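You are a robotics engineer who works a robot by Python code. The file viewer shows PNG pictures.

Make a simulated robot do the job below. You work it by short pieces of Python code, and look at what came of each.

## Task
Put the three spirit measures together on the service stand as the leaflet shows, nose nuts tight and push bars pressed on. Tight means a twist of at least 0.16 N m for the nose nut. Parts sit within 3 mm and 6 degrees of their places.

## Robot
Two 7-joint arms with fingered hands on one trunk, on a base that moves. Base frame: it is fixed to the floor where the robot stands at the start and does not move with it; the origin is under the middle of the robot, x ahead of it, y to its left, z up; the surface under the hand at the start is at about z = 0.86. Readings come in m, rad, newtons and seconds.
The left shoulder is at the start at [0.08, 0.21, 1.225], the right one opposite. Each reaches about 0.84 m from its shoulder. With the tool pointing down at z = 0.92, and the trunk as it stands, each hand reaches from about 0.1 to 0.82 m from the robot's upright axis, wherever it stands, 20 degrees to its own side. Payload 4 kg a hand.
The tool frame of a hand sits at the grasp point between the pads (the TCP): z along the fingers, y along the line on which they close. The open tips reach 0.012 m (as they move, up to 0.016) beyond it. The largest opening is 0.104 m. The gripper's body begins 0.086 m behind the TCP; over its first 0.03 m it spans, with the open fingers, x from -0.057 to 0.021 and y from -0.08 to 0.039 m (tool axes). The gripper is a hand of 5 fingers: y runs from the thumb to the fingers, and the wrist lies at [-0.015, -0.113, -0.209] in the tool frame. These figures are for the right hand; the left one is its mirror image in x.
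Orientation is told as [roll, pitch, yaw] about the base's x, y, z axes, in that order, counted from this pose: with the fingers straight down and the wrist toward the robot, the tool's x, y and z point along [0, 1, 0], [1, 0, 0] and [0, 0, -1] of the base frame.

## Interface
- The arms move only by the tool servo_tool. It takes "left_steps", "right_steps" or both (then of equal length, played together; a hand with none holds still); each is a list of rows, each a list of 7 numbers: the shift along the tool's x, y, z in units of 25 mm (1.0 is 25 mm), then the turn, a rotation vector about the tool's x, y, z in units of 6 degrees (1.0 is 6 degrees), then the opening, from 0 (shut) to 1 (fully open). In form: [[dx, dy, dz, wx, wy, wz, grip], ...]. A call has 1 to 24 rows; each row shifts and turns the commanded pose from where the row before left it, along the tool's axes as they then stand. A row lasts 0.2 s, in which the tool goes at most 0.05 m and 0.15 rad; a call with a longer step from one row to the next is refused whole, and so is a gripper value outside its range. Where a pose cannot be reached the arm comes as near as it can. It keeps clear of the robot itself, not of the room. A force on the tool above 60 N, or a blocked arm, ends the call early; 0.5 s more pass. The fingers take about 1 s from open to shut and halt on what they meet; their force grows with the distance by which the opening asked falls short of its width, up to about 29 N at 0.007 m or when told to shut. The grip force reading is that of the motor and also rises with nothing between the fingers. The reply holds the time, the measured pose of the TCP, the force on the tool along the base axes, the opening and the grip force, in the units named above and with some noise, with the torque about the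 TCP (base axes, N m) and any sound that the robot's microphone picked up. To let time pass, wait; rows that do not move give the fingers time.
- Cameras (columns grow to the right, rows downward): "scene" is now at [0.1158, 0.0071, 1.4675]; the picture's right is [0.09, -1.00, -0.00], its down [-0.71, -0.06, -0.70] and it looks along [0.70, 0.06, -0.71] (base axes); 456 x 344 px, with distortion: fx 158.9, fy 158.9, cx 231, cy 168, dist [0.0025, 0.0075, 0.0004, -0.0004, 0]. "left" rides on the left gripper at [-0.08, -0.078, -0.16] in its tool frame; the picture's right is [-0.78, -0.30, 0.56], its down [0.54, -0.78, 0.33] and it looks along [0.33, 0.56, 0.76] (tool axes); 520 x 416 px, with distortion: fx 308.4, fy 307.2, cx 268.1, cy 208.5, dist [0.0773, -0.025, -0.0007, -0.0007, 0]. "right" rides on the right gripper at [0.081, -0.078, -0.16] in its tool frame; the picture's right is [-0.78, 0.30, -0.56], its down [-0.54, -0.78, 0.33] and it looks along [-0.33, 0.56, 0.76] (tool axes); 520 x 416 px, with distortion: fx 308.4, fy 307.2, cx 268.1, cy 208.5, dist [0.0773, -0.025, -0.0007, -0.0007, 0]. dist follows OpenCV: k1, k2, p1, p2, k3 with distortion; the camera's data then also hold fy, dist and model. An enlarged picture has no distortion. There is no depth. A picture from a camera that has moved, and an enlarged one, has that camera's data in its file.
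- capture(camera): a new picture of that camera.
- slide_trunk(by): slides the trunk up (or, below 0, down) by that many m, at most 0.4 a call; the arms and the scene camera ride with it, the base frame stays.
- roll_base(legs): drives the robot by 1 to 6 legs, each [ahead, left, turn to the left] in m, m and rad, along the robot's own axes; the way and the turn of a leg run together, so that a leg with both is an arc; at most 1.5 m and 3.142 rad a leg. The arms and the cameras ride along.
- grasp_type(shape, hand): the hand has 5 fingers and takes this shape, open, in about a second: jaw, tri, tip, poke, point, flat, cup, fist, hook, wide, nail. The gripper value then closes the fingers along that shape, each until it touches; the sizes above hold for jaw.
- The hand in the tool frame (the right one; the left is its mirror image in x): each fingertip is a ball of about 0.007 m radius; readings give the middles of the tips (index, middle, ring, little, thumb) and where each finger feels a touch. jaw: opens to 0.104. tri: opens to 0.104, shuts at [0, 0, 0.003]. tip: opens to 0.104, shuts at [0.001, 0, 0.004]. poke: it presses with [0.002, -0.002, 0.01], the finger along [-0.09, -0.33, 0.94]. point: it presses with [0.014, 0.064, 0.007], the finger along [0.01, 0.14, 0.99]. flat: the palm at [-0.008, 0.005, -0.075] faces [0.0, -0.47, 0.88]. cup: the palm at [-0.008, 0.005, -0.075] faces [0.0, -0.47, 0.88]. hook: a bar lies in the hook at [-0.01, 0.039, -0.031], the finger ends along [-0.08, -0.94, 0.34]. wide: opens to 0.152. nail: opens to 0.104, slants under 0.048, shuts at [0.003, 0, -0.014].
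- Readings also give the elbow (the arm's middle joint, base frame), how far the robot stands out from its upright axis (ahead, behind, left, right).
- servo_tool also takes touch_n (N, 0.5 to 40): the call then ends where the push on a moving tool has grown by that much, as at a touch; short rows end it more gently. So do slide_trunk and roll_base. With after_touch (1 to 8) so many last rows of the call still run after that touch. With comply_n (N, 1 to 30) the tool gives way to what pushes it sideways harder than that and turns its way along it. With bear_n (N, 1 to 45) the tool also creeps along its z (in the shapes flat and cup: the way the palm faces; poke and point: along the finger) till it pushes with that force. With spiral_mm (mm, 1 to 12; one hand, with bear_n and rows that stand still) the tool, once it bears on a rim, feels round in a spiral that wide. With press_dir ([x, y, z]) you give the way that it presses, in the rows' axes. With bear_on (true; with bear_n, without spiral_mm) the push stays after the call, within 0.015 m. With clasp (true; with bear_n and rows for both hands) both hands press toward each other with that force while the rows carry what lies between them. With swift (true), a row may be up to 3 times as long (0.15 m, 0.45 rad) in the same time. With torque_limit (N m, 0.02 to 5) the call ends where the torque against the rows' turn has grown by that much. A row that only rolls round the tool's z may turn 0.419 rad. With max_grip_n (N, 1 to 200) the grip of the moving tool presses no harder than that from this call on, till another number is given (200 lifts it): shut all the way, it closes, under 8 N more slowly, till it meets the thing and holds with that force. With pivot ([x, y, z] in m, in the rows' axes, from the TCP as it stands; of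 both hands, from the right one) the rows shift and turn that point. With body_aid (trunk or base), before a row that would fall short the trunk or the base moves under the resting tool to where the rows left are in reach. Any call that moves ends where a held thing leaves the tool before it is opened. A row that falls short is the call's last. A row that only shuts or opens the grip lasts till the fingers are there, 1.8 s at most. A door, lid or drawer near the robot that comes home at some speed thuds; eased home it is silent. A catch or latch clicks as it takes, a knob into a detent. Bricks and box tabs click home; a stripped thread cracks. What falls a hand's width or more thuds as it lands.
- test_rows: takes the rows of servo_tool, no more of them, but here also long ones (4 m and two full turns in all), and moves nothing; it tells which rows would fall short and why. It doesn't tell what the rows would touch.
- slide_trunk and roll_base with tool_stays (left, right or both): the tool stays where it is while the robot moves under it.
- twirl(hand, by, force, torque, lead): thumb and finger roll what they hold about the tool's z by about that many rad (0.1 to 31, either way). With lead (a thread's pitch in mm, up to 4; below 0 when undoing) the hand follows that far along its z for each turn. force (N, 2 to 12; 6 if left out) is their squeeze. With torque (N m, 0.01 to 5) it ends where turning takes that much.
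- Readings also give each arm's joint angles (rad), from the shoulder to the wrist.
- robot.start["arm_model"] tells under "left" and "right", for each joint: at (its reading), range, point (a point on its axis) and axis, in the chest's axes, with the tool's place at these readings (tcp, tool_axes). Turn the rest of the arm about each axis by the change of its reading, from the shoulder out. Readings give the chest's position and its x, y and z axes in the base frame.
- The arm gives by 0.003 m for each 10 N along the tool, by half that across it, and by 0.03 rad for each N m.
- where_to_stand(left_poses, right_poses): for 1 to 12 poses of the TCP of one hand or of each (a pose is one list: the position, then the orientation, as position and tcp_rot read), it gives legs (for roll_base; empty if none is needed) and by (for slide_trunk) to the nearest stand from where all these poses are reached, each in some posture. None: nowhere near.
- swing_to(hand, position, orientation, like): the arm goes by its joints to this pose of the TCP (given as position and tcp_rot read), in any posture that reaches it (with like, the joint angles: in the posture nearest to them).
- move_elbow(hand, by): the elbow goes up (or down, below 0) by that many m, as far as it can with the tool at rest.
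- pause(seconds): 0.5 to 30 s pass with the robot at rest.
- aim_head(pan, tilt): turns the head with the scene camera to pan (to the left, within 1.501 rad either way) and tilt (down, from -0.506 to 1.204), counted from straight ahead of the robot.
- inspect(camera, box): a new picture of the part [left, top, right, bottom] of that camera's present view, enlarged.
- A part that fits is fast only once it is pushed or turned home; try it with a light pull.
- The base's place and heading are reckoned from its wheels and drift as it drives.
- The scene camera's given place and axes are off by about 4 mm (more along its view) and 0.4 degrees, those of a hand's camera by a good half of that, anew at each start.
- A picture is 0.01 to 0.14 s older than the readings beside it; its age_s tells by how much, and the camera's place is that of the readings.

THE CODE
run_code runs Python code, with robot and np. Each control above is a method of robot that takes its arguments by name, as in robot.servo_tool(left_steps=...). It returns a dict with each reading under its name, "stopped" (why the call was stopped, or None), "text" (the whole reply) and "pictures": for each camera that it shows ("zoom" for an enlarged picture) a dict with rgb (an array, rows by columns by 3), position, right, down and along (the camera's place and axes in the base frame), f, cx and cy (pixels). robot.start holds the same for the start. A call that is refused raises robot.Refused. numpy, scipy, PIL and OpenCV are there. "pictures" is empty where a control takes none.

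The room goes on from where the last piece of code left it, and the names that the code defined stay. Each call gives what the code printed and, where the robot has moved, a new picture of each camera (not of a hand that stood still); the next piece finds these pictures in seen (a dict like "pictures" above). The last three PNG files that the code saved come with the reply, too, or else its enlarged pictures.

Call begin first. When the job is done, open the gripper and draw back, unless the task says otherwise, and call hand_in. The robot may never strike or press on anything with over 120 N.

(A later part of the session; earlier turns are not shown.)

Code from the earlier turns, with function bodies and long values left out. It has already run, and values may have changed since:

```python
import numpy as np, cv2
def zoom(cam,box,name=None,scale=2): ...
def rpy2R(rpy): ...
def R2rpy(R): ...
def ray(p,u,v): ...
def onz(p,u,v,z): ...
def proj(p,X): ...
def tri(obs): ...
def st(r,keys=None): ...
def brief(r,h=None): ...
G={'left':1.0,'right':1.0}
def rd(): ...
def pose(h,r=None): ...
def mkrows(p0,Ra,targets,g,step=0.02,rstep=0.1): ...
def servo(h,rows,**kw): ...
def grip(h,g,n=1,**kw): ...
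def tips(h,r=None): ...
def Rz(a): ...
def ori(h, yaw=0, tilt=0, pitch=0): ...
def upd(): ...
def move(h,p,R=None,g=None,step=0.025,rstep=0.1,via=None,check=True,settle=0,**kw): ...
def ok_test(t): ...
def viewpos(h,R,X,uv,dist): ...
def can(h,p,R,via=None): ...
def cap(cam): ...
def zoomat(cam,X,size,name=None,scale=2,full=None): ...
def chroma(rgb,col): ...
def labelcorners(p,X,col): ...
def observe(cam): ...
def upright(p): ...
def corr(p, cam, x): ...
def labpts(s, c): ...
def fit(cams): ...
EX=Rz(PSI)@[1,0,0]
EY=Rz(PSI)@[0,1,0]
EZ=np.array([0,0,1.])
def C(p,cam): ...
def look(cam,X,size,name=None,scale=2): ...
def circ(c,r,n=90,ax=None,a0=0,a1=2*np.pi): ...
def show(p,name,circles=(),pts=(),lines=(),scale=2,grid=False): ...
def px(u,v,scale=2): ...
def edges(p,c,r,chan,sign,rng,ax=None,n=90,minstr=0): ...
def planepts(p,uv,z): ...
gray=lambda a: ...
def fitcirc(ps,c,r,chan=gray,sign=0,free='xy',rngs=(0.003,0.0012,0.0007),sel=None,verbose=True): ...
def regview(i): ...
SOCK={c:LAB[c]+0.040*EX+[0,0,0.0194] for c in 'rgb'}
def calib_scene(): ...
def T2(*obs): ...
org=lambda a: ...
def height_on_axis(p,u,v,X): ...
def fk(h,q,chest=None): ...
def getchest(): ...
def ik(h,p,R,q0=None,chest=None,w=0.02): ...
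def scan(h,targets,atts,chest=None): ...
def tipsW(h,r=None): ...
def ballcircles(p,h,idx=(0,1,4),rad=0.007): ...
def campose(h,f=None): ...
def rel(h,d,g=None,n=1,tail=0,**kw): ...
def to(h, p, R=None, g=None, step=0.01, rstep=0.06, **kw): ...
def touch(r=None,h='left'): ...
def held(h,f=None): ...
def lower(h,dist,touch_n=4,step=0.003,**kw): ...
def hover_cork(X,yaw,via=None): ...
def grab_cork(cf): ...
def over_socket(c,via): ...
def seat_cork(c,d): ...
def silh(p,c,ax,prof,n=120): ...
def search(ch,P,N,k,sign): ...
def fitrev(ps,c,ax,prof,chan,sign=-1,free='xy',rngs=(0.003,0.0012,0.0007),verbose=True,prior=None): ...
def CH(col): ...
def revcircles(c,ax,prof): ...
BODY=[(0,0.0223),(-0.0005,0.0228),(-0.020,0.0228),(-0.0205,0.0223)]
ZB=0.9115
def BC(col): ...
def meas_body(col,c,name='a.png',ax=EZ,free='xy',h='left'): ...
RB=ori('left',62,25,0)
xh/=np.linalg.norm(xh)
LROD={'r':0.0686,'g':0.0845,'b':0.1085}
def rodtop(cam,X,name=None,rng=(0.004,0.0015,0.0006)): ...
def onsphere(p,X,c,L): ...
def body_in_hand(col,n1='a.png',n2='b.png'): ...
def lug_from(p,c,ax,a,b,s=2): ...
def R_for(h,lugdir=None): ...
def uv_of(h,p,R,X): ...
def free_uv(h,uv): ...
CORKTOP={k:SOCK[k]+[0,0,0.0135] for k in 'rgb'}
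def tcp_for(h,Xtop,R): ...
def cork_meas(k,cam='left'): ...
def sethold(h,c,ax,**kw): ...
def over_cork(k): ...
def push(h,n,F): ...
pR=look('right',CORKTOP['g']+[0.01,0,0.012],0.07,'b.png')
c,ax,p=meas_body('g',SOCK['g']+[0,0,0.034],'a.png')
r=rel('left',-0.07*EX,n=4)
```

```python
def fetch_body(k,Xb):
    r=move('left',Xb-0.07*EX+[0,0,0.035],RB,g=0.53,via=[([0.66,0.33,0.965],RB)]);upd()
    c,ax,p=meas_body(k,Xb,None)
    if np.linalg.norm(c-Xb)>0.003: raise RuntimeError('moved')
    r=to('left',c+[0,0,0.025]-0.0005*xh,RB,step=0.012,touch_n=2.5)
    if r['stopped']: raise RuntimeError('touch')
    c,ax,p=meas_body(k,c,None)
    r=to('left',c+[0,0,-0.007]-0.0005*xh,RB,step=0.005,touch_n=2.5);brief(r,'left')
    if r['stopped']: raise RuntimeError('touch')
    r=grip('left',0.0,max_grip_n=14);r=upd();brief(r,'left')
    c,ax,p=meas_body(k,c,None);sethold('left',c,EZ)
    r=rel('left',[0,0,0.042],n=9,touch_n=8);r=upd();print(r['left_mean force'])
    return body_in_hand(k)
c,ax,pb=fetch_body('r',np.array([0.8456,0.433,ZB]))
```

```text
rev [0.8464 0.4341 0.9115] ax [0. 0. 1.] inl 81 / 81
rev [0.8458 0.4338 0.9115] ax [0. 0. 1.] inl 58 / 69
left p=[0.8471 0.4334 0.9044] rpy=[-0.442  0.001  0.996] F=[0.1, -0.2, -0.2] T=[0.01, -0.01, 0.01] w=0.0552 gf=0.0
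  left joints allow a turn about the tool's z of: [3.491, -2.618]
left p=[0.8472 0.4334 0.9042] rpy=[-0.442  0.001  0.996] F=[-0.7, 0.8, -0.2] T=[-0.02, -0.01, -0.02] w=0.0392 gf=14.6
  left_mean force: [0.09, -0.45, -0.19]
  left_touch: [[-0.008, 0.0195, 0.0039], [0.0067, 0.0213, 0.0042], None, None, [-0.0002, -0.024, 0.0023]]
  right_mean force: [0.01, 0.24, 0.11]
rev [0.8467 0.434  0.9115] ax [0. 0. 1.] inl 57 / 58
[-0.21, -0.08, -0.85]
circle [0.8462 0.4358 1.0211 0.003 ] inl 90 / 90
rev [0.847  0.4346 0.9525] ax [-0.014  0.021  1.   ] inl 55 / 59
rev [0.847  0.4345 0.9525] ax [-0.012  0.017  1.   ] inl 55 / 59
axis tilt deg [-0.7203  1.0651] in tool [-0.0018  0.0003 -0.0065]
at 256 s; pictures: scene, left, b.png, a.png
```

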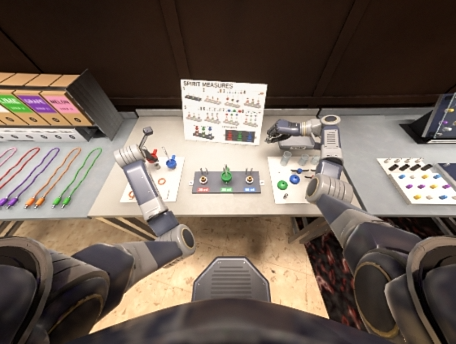

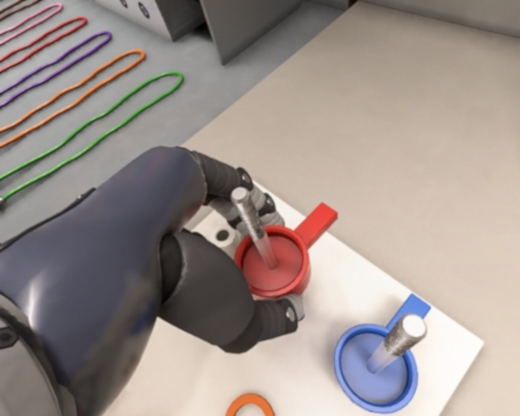

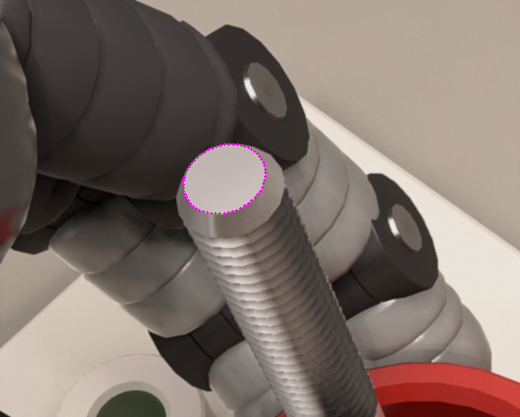

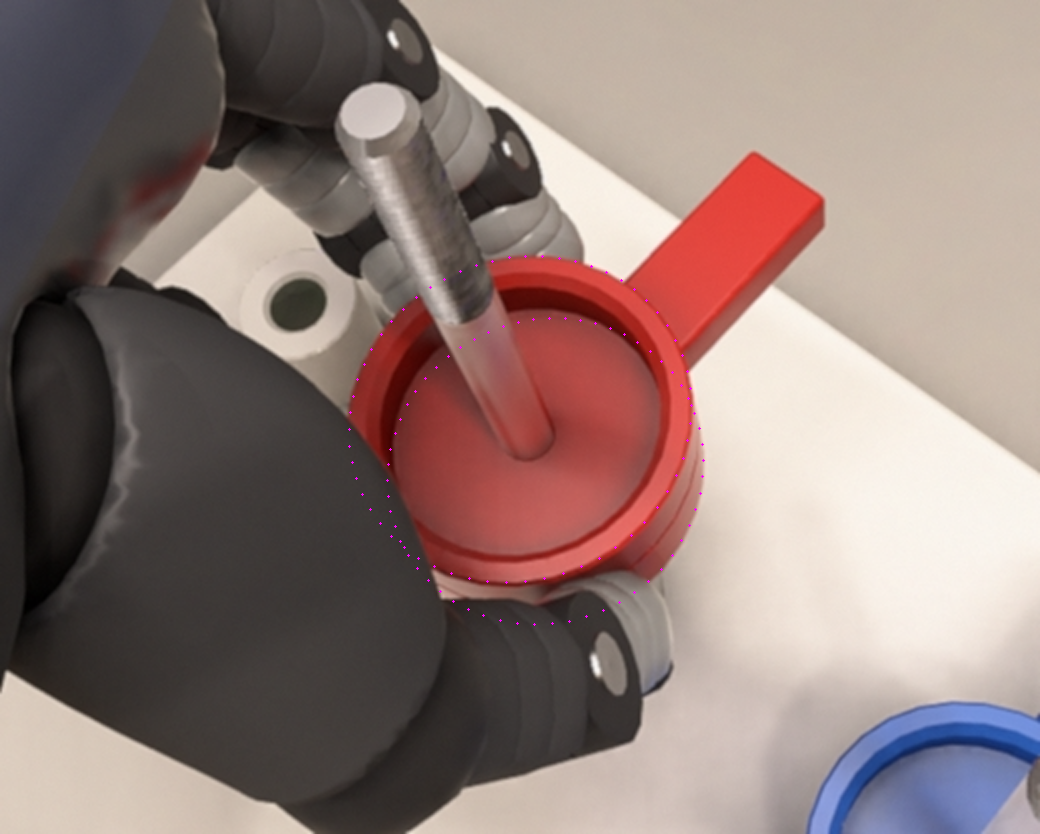

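```python
lug=lug_from(pb,c,ax,(754,152),(824,199));sethold('left',c,ax,lug=lug)
RG=R_for('left')
hov=tcp_for('left',CORKTOP['r']-0.045*EX+[0,0,0.075],RG);p0=pose('left')[0]
r=move('left',hov,RG,via=[([0.73,p0[1],0.975],RG),([0.70,0.33,0.975],RG)],step=0.02);upd()
ck,pR,pL=over_cork('r')
```

```text
lug len 0.05456403590687001 width 0.013023683223070539 dir -1.1727564016010121
rev [0.7012 0.2096 0.9791] ax [-0.003 -0.006  1.   ] inl 50 / 54
[-0.0018  0.0004 -0.0064]
circle [0.7433 0.2052 0.9037 0.0052] inl 90 / 90
spigot - cork (by readings) [-1.5622  1.8886  3.0947] [-0.0007  0.0252]
at 265 s; pictures: scene, left, b.png, a.png
```

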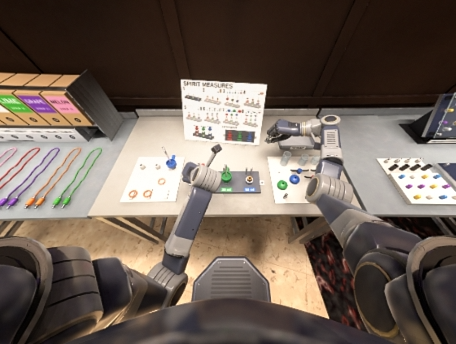

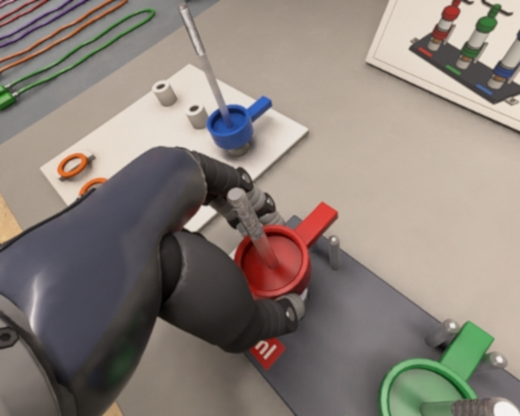

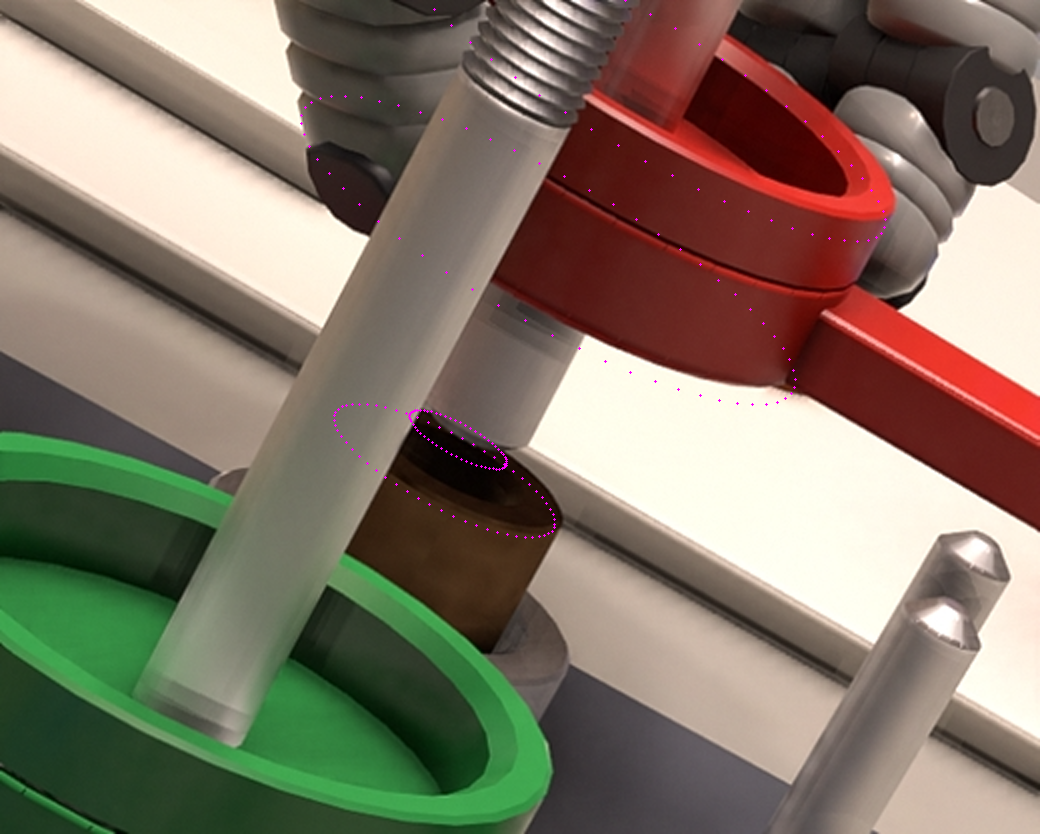

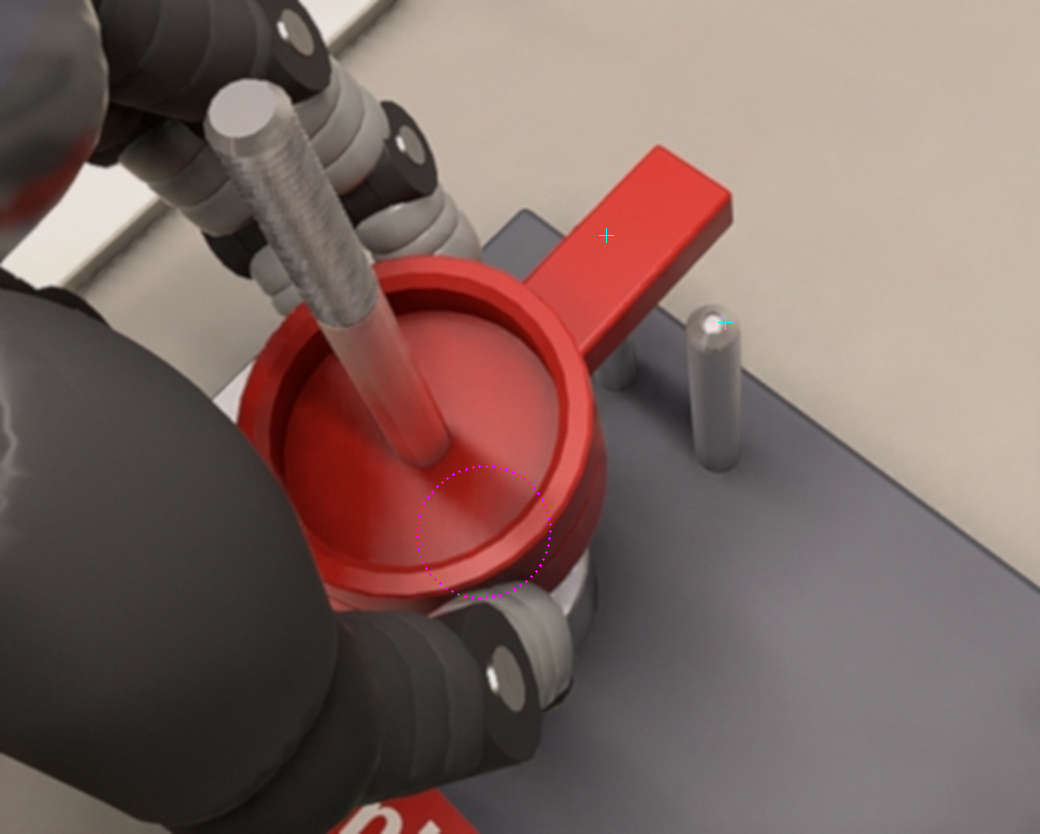

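```python
def seat_body(k,d):
    rel('left',d,tail=1)
    r=lower('left',0.012,5,step=0.0015)
    if r['stopped']: raise RuntimeError('early touch')
    r=lower('left',0.018,6,step=0.001)
    c,ax=held('left');print('rim z',c[2])
    if c[2]>0.927: raise RuntimeError('high')
    r=push('left',5,8);brief(r,'left')
    r=grip('left',0.53)
    r=rel('left',[0,0,0.028],n=3)
    c,ax,p=meas_body(k,SOCK[k]+[0,0,0.034],'a.png');print((c-SOCK[k])*1000)
    r=rel('left',-0.07*EX,n=4)
    pR=look('right',CORKTOP[k]+[0.01,0,0.012],0.07,'b.png')
seat_body('r',0.0004*EX)
```

```text
lowered 13.0 of 12.0 mm stop: None F [-0.2, 0.5, -0.9] z 0.9316 []
lowered 14.6 of 18.0 mm stop: None F [-0.3, 0.9, 4.7] z 0.917 []
rim z 0.9245963844140633
left p=[0.741  0.2057 0.9168] rpy=[-0.424 -0.004  1.018] F=[0.0, 1.8, 6.8] T=[0.05, 0.01, -0.06] w=0.0382 gf=13.2
  left_mean force: [0.04, 1.59, 6.61]
  left_touch: [[-0.0087, 0.0206, 0.0027], [0.0071, 0.0221, 0.0039], None, None, [-0.0013, -0.0226, 0.0031]]
  right_mean force: [0.23, -0.21, 0.2]
  left joints allow a turn about the tool's z of: [2.269, -3.316]
rev [0.7424 0.2055 0.925 ] ax [0. 0. 1.] inl 57 / 67
[ 0.3253 -0.2867 34.    ]
at 277 s; pictures: scene, left, a.png, b.png
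```

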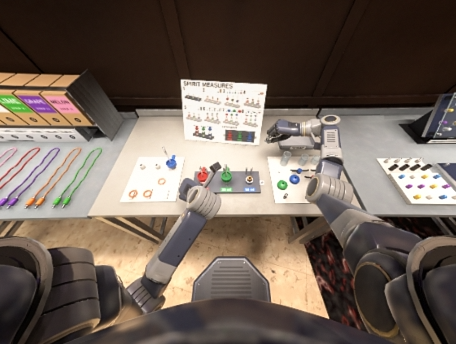

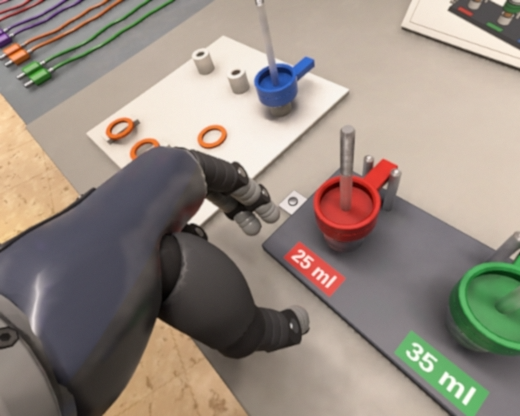

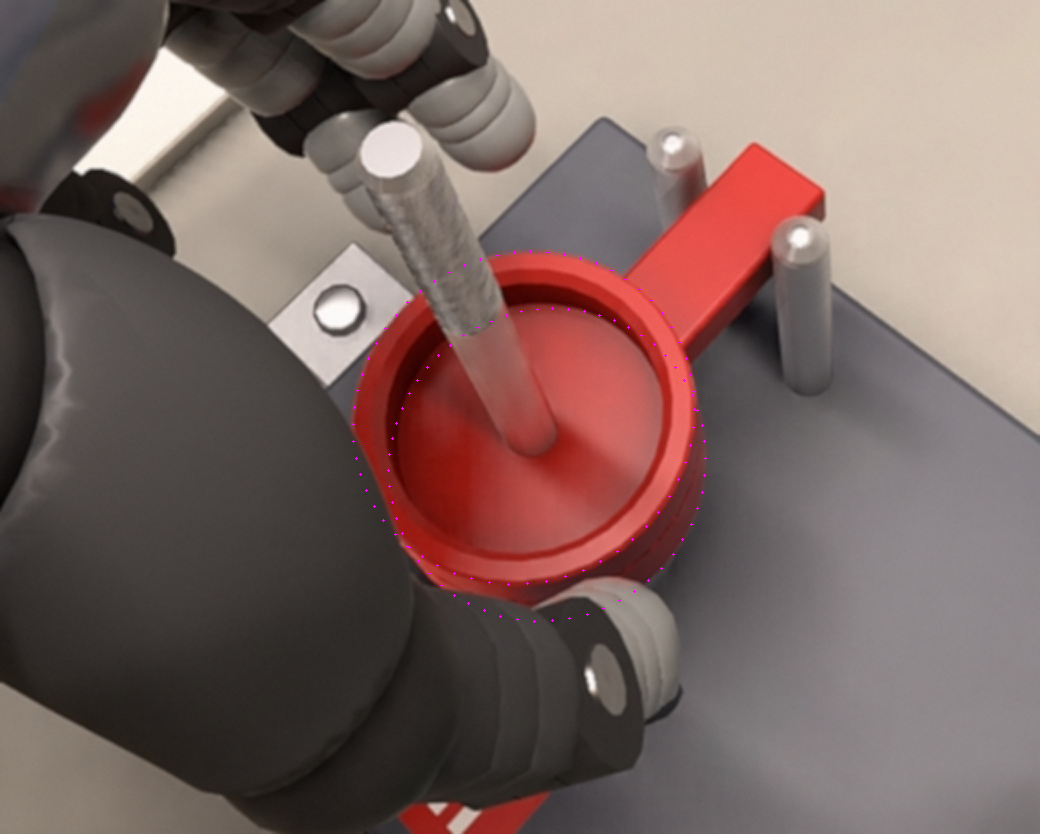

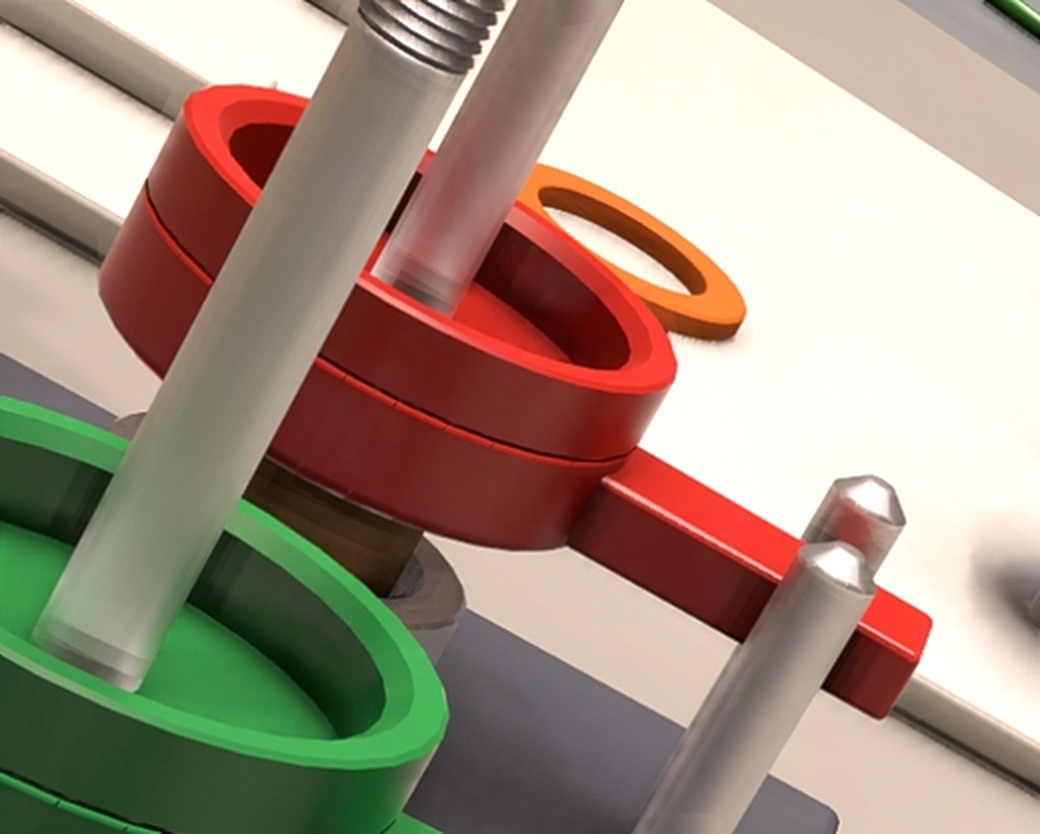

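```python
r=rel('right',[-0.035,-0.01,0],n=3)
c,ax,pb=fetch_body('b',np.array([0.8396,0.3588,ZB]))
```

```text
rev [0.8395 0.3583 0.9115] ax [0. 0. 1.] inl 67 / 67
rev [0.8406 0.3592 0.9115] ax [0. 0. 1.] inl 46 / 49
left p=[0.8383 0.36   0.904 ] rpy=[-0.437  0.     0.997] F=[0.4, 0.4, 0.1] T=[-0.03, -0.02, -0.02] w=0.0551 gf=0.1
  left joints allow a turn about the tool's z of: [3.84, -2.618]
left p=[0.8385 0.3598 0.9044] rpy=[-0.437 -0.001  0.999] F=[0.3, -0.6, 0.5] T=[-0.04, 0.02, 0.02] w=0.0386 gf=14.0
  left_mean force: [0.03, 0.22, -0.31]
  left_touch: [[-0.0068, 0.0201, 0.0025], [0.0087, 0.021, 0.0036], None, None, [0.0002, -0.0243, 0.0019]]
  right_mean force: [0.08, 0.18, 0.25]
rev [0.8409 0.3583 0.9115] ax [0. 0. 1.] inl 51 / 52
[0.1, -0.25, -0.59]
circle [0.8378 0.3565 1.0634 0.0032] inl 31 / 37
rev [0.84   0.3594 0.9548] ax [-0.022 -0.03   0.999] inl 59 / 61
rev [0.84   0.3595 0.9548] ax [-0.02  -0.026  0.999] inl 58 / 61
axis tilt deg [-1.1185 -1.5167] in tool [-0.0029 -0.0006 -0.0067]
at 292 s; pictures: scene, right, left, b.png, a.png
```

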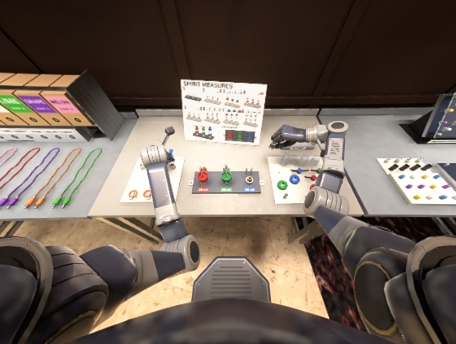

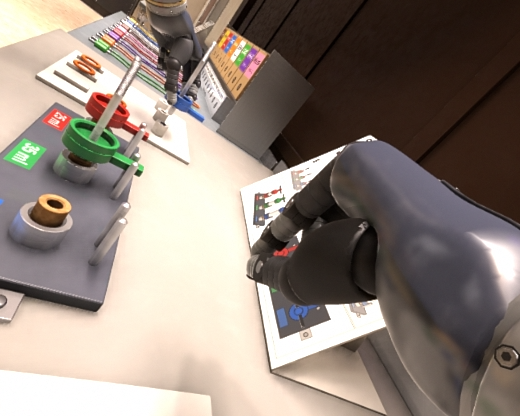

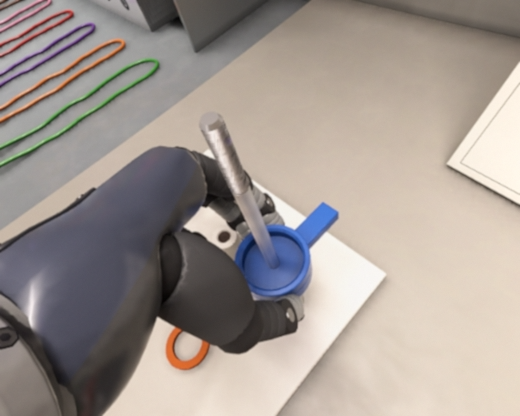

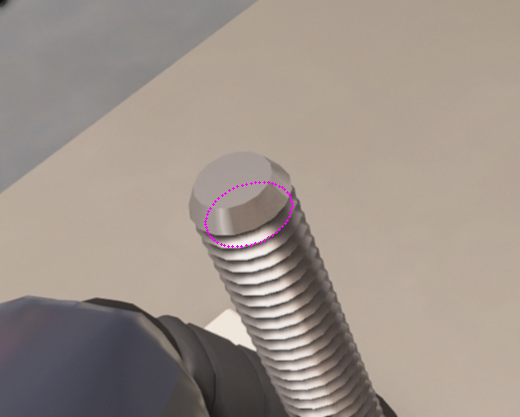

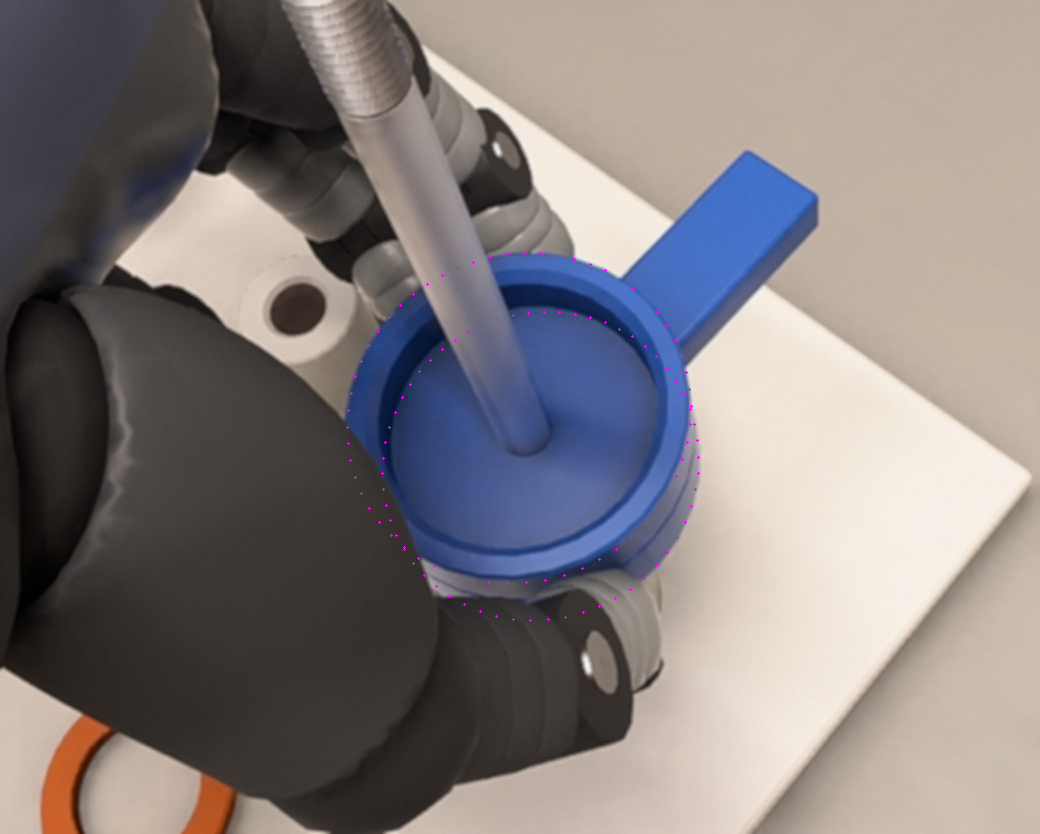

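```python
pc,Rc=campose('left')
p=look('left',np.array([0.8398,0.3595,0.9548])+[0,0,0.1085],0.03)
T=onz(p,234,180,c[2]+0.1085)
show(p,'c.png',circles=[(T,0.003)],scale=1)
ax=(onsphere(p,T,c,LROD['b'])-c)/LROD['b'];c,ax,pb=meas_body('b',c,None,ax);ax=(onsphere(p,T,c,LROD['b'])-c)/LROD['b'];print(np.degrees(ax[:2]))
```

```text
rev [0.8401 0.3599 0.9548] ax [-0.009  0.002  1.   ] inl 57 / 59
[-0.5693 -0.09  ]
at 292 s; pictures: c.png
```

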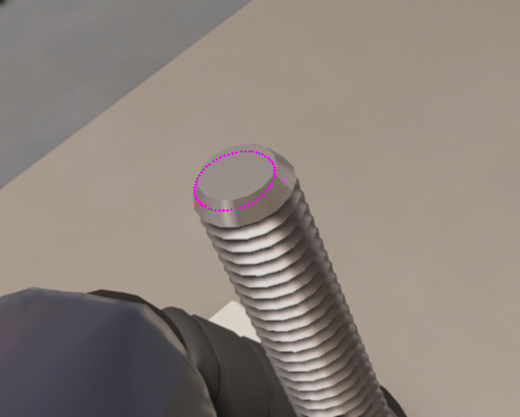

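```python
T=onz(p,238.5,172,c[2]+0.1085)
ax=(onsphere(p,T,c,LROD['b'])-c)/LROD['b'];c,ax,pb=meas_body('b',c,None,ax);ax=(onsphere(p,T,c,LROD['b'])-c)/LROD['b'];print(np.degrees(ax[:2]))
lug=lug_from(pb,c,ax,(748,151),(818,197));sethold('left',c,ax,lug=lug)
RG=R_for('left')
hov=tcp_for('left',CORKTOP['b']-0.045*EX+[0,0,0.075],RG);p0=pose('left')[0]
via=[([0.72,p0[1],0.975],RG),([0.668,0.31,0.975],RG),(CORKTOP['b']-0.08*EX+0.02*EY+[0,0,0.07],RG)]
print(can('left',hov,RG,via))
r=move('left',hov,RG,via=via,step=0.02);upd()
ck,pR,pL=over_cork('b')
```

```text
rev [0.8402 0.3598 0.9548] ax [-0.003  0.001  1.   ] inl 59 / 60
[-0.2197  0.0747]
lug len 0.054140801019059014 width 0.012944337017618648 dir -0.5897598420644663
(True, 'every row is in reach')
rev [0.6784 0.0008 0.9789] ax [0.004 0.003 1.   ] inl 51 / 54
[-0.0028 -0.0007 -0.0067]
circle [ 0.7244 -0.0036  0.9037  0.0052] inl 90 / 90
spigot - cork (by readings) [1.5157 0.5219 4.111 ] [0.0147 0.1257]
at 303 s; pictures: scene, left, b.png, a.png
```

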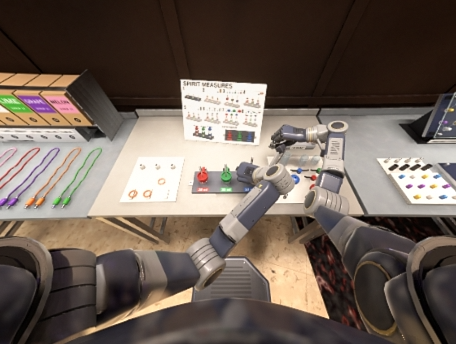

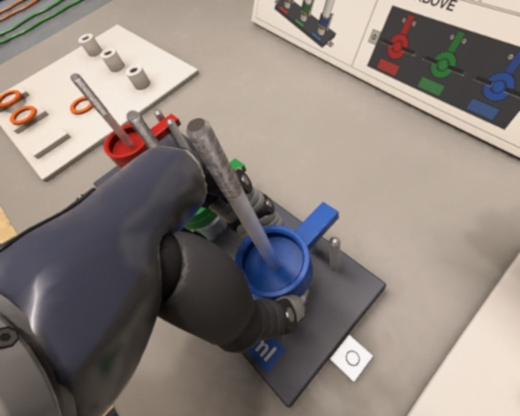

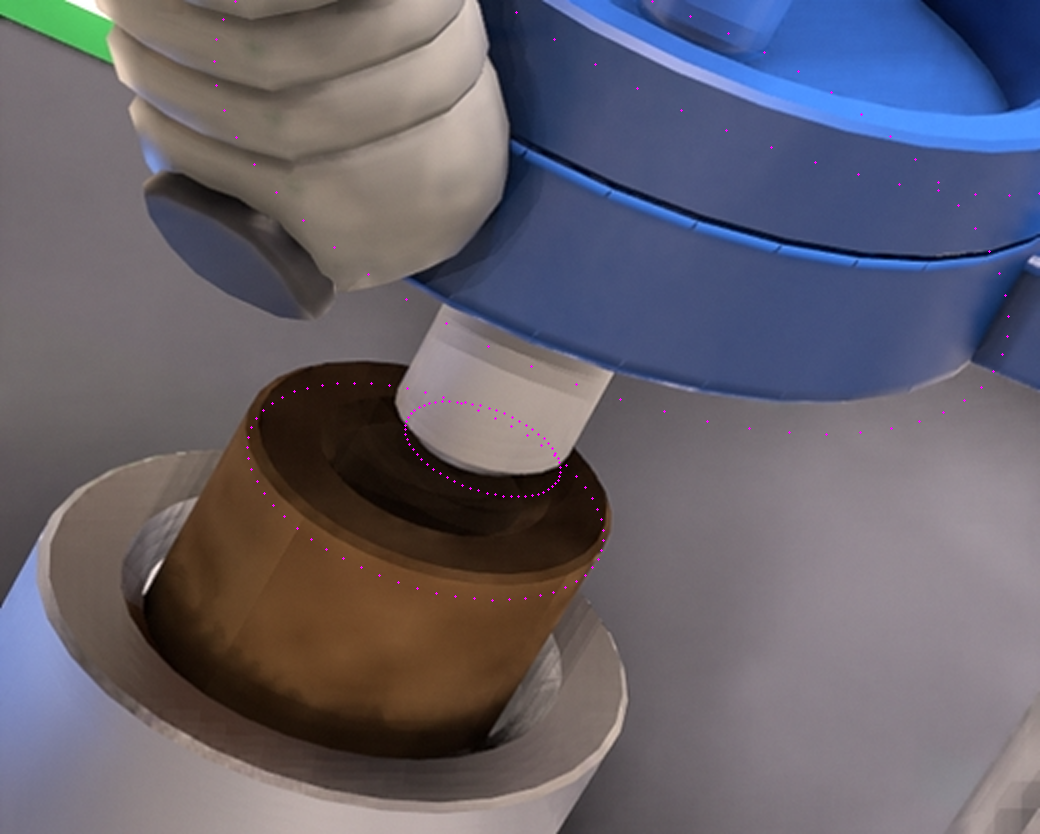

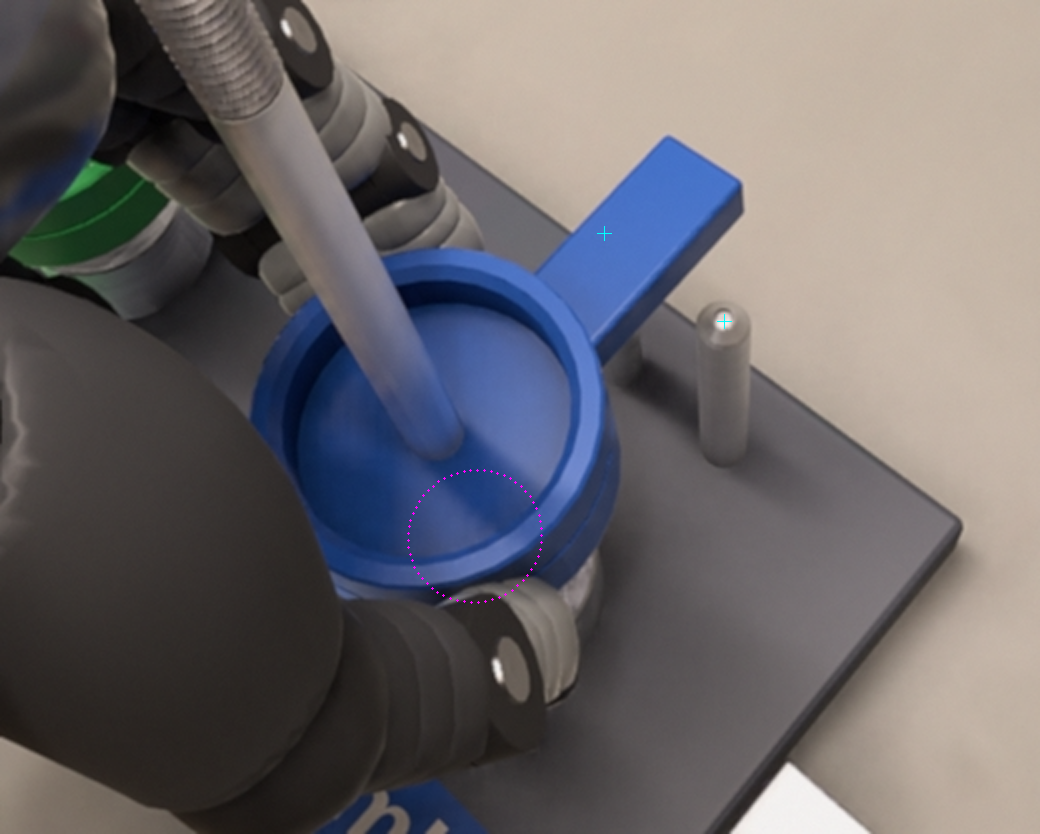

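```python
seat_body('b',-0.0014*EX)
p=look('right',SOCK['g']+[0,0,0.05],0.25,'c.png')
```

```text
lowered 13.1 of 12.0 mm stop: None F [0.5, 0.1, -0.9] z 0.9312 []
lowered 13.6 of 18.0 mm stop: stopped in row 18 (left hand): the force on the tool changed by as much as was asked; the commanded pose now lies on the row's line, as far along as the tool got F [0.0, -0.8, 1.5] z 0.9176 []
rim z 0.9256000100284202
left p=[ 0.7243 -0.0042  0.9163] rpy=[-0.44   0.002  1.009] F=[0.0, 1.2, 7.0] T=[0.1, 0.02, -0.02] w=0.0375 gf=14.3
  left_mean force: [0.22, 0.69, 5.56]
  left_touch: [[-0.0068, 0.0215, 0.0033], [0.0081, 0.0209, 0.0046], None, None, [-0.0001, -0.0243, 0.0026]]
  right_mean force: [0.01, 0.03, 0.05]
  left joints allow a turn about the tool's z of: [5.411, -1.571]
rev [ 0.7259 -0.0032  0.925 ] ax [0. 0. 1.] inl 44 / 78
[ 1.5187  0.2655 34.    ]
at 316 s; pictures: scene, left, a.png, b.png, c.png
```

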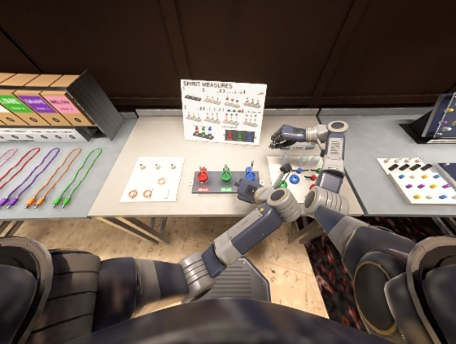

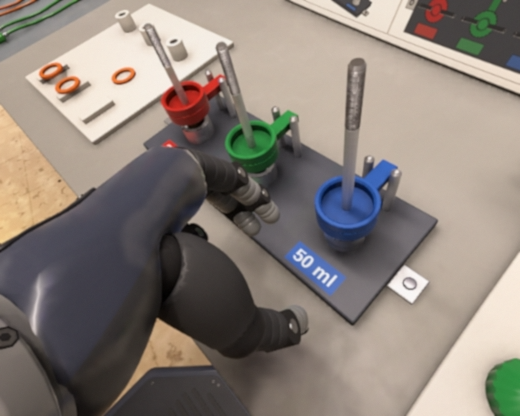

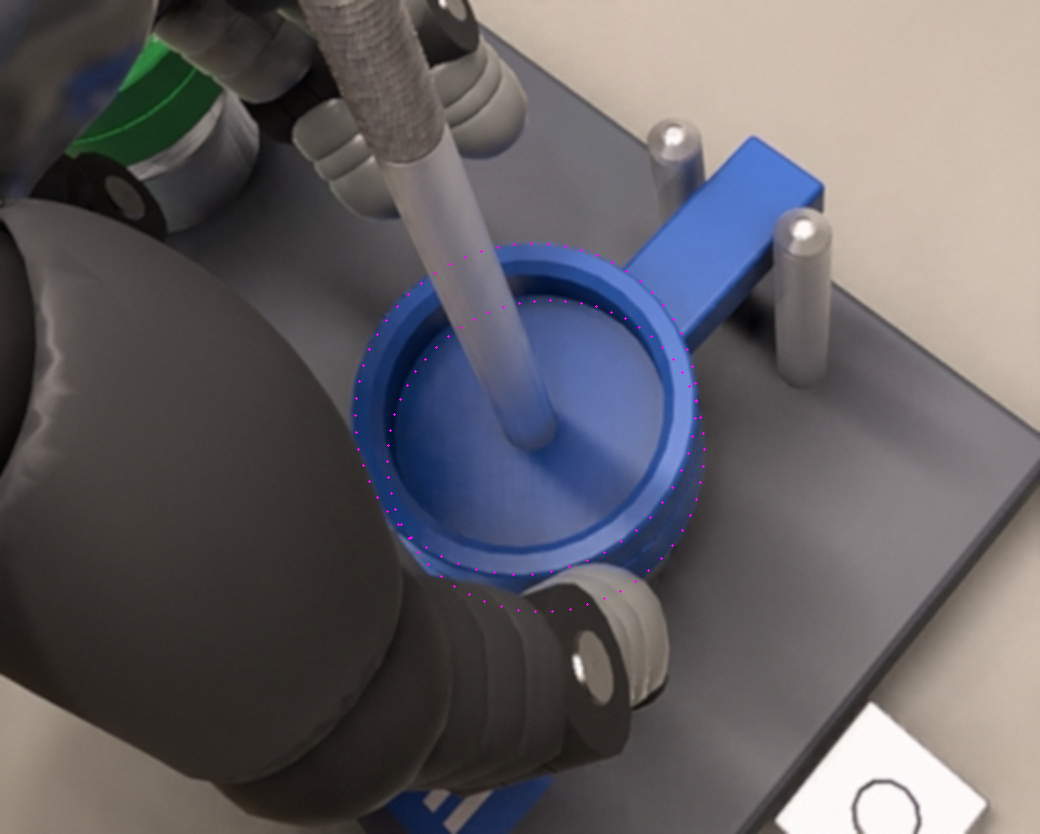

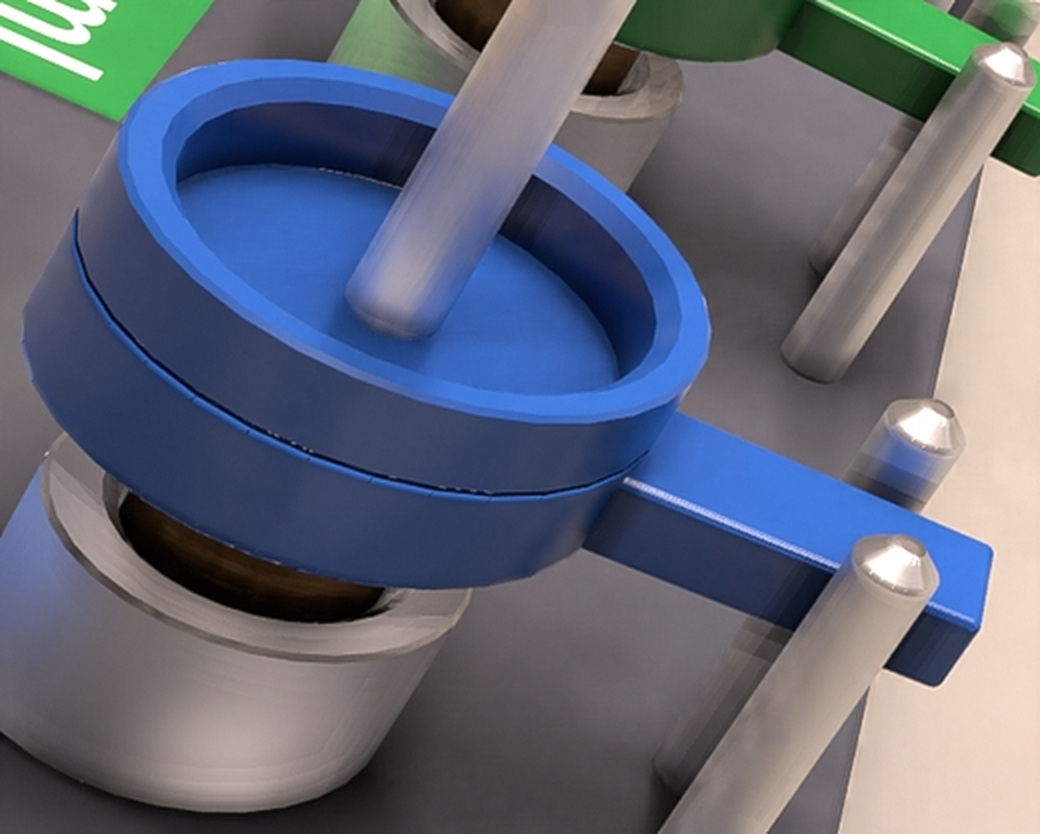

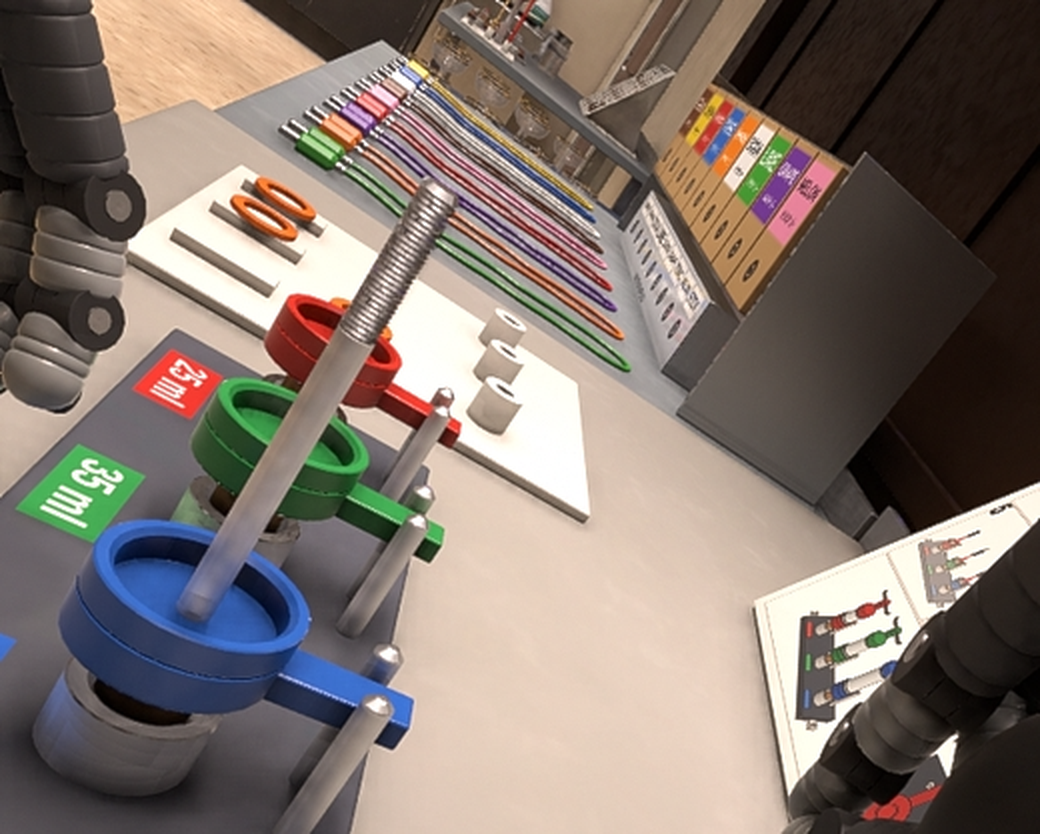

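```python
RR=ori('left',65,25,0)
xh=np.array([*RR[:2,0],0]);xh/=np.linalg.norm(xh);yh=RR[:,1]
XL=np.array([0.7058,0.5125,0.8777]);XM=np.array([0.7006,0.4506,0.8777]);XF=np.array([0.7628,0.402,0.8697])
r=move('left',[0.67,0.36,0.96],RR,via=[([0.655,0.12,0.96],RR)])
r=st(robot.grasp_type(shape='tip',hand='left'));G['left']=1.0
r=grip('left',0.45);print(r['left_grip_width'],tips('left'))
r=move('left',XL+[0,0,0.035],RR,via=[(XL+[0,0,0.07],RR)]);upd()
RING=[(0,0.0178),(-0.003,0.0178)]
def meas_ring(c,name='a.png',ax=EZ,free='xy',cam='left'):
    p=look(cam,c,0.09)
    c,ax=fitrev([p],c,ax,RING,org,free=free)
    show(p,name,circles=revcircles(c,ax,RING+[(0,0.0118)])+(ballcircles(p,'left',(0,4)) if cam=='left' else []))
    return c,ax,p
c,ax,p=meas_ring(XL)
p=look('scene',XL+[0,0,0.03],0.2,'b.png')
```

```text
0.0476 [[-0.0007  0.0309  0.0046]
 [ 0.0096 -0.0036 -0.0457]
 [ 0.0244 -0.0073 -0.0556]
 [ 0.0356 -0.0077 -0.0617]
 [ 0.0003 -0.0317  0.0033]]
rev [0.7067 0.5141 0.8777] ax [0. 0. 1.] inl 100 / 104
at 326 s; pictures: scene, left, a.png, b.png
```

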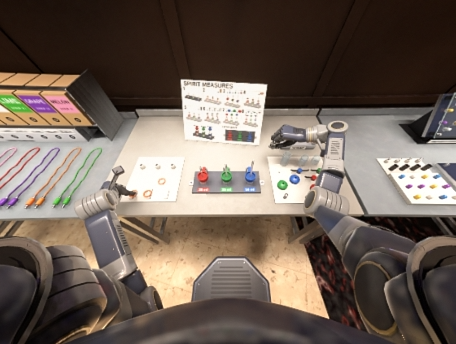

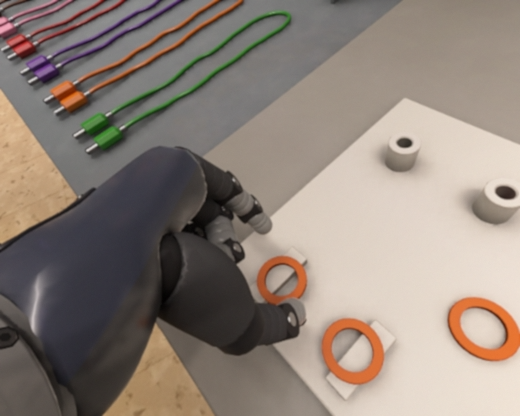

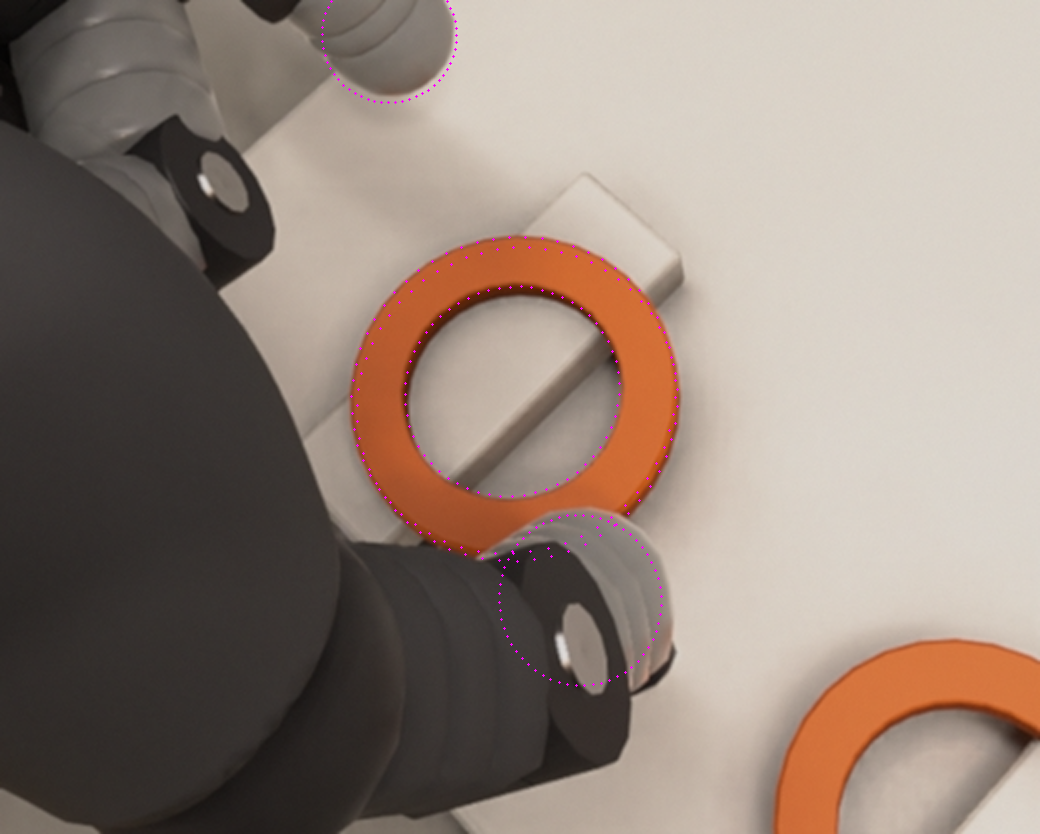

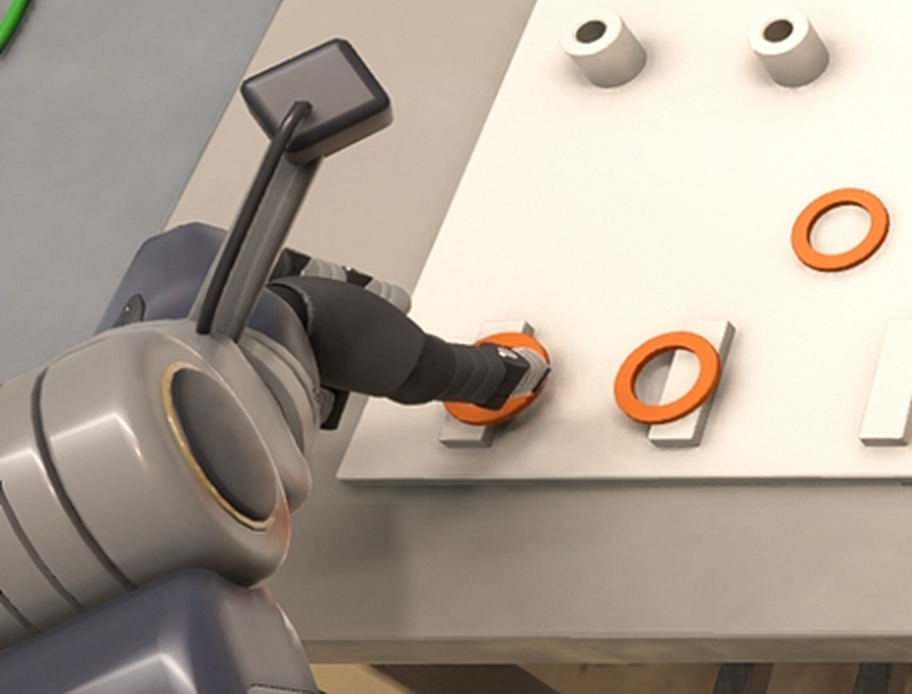

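```python
r=to('left',c+0.0007*xh+0.0003*yh+[0,0,0.008],RR,touch_n=2)
c,ax,p=meas_ring(c);pc,Rc=campose('left');print('off',(c-pc)@xh,(c-pc)@yh,(c-pc)[2])
r=to('left',c+0.0007*xh+0.0003*yh+[0,0,0.004],RR,touch_n=2)
r=lower('left',0.008,1.5,step=0.0007);brief(r,'left');print(campose('left')[0])
c,ax,p=meas_ring(c);pc,Rc=campose('left');print('off',(c-pc)@xh,(c-pc)@yh,(c-pc)[2])
p=look('right',XL+[0,0,0.01],0.1,'b.png')
```

```text
rev [0.707  0.5146 0.8777] ax [0. 0. 1.] inl 120 / 120
off 0.00042610729619431615 -0.000426239206640895 -0.007817345996861236
lowered 1.2 of 8.0 mm stop: stopped in row 3 (left hand): the force on the tool changed by as much as was asked; the commanded pose now lies on the row's line, as far along as the tool got F [-0.1, -0.9, 0.2] z 0.8795 []
STOPPED: stopped in row 3 (left hand): the force on the tool changed by as much as was asked; the commanded pose now lies on the row's line, as far along as the tool got
left p=[0.7041 0.5151 0.8795] rpy=[-0.438  0.003  1.05 ] F=[-0.1, -0.9, 0.2] T=[0.0, -0.01, 0.02] w=0.047 gf=0.0
  left_touch: [[0.0051, 0.033, 0.0113], None, None, None, None]
  left joints allow a turn about the tool's z of: [0.698, -3.491]
  stopped in row 3 (left hand): the force on the tool changed by as much as was asked; the commanded pose now lies on the row's line, as far along as the tool got
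[0.7053 0.5146 0.8805]
rev [0.706  0.5132 0.8777] ax [0. 0. 1.] inl 120 / 120
off -0.0012967511961515037 -0.0008777540656285662 -0.0028087651279108394
at 330 s; pictures: scene, left, a.png, b.png
```

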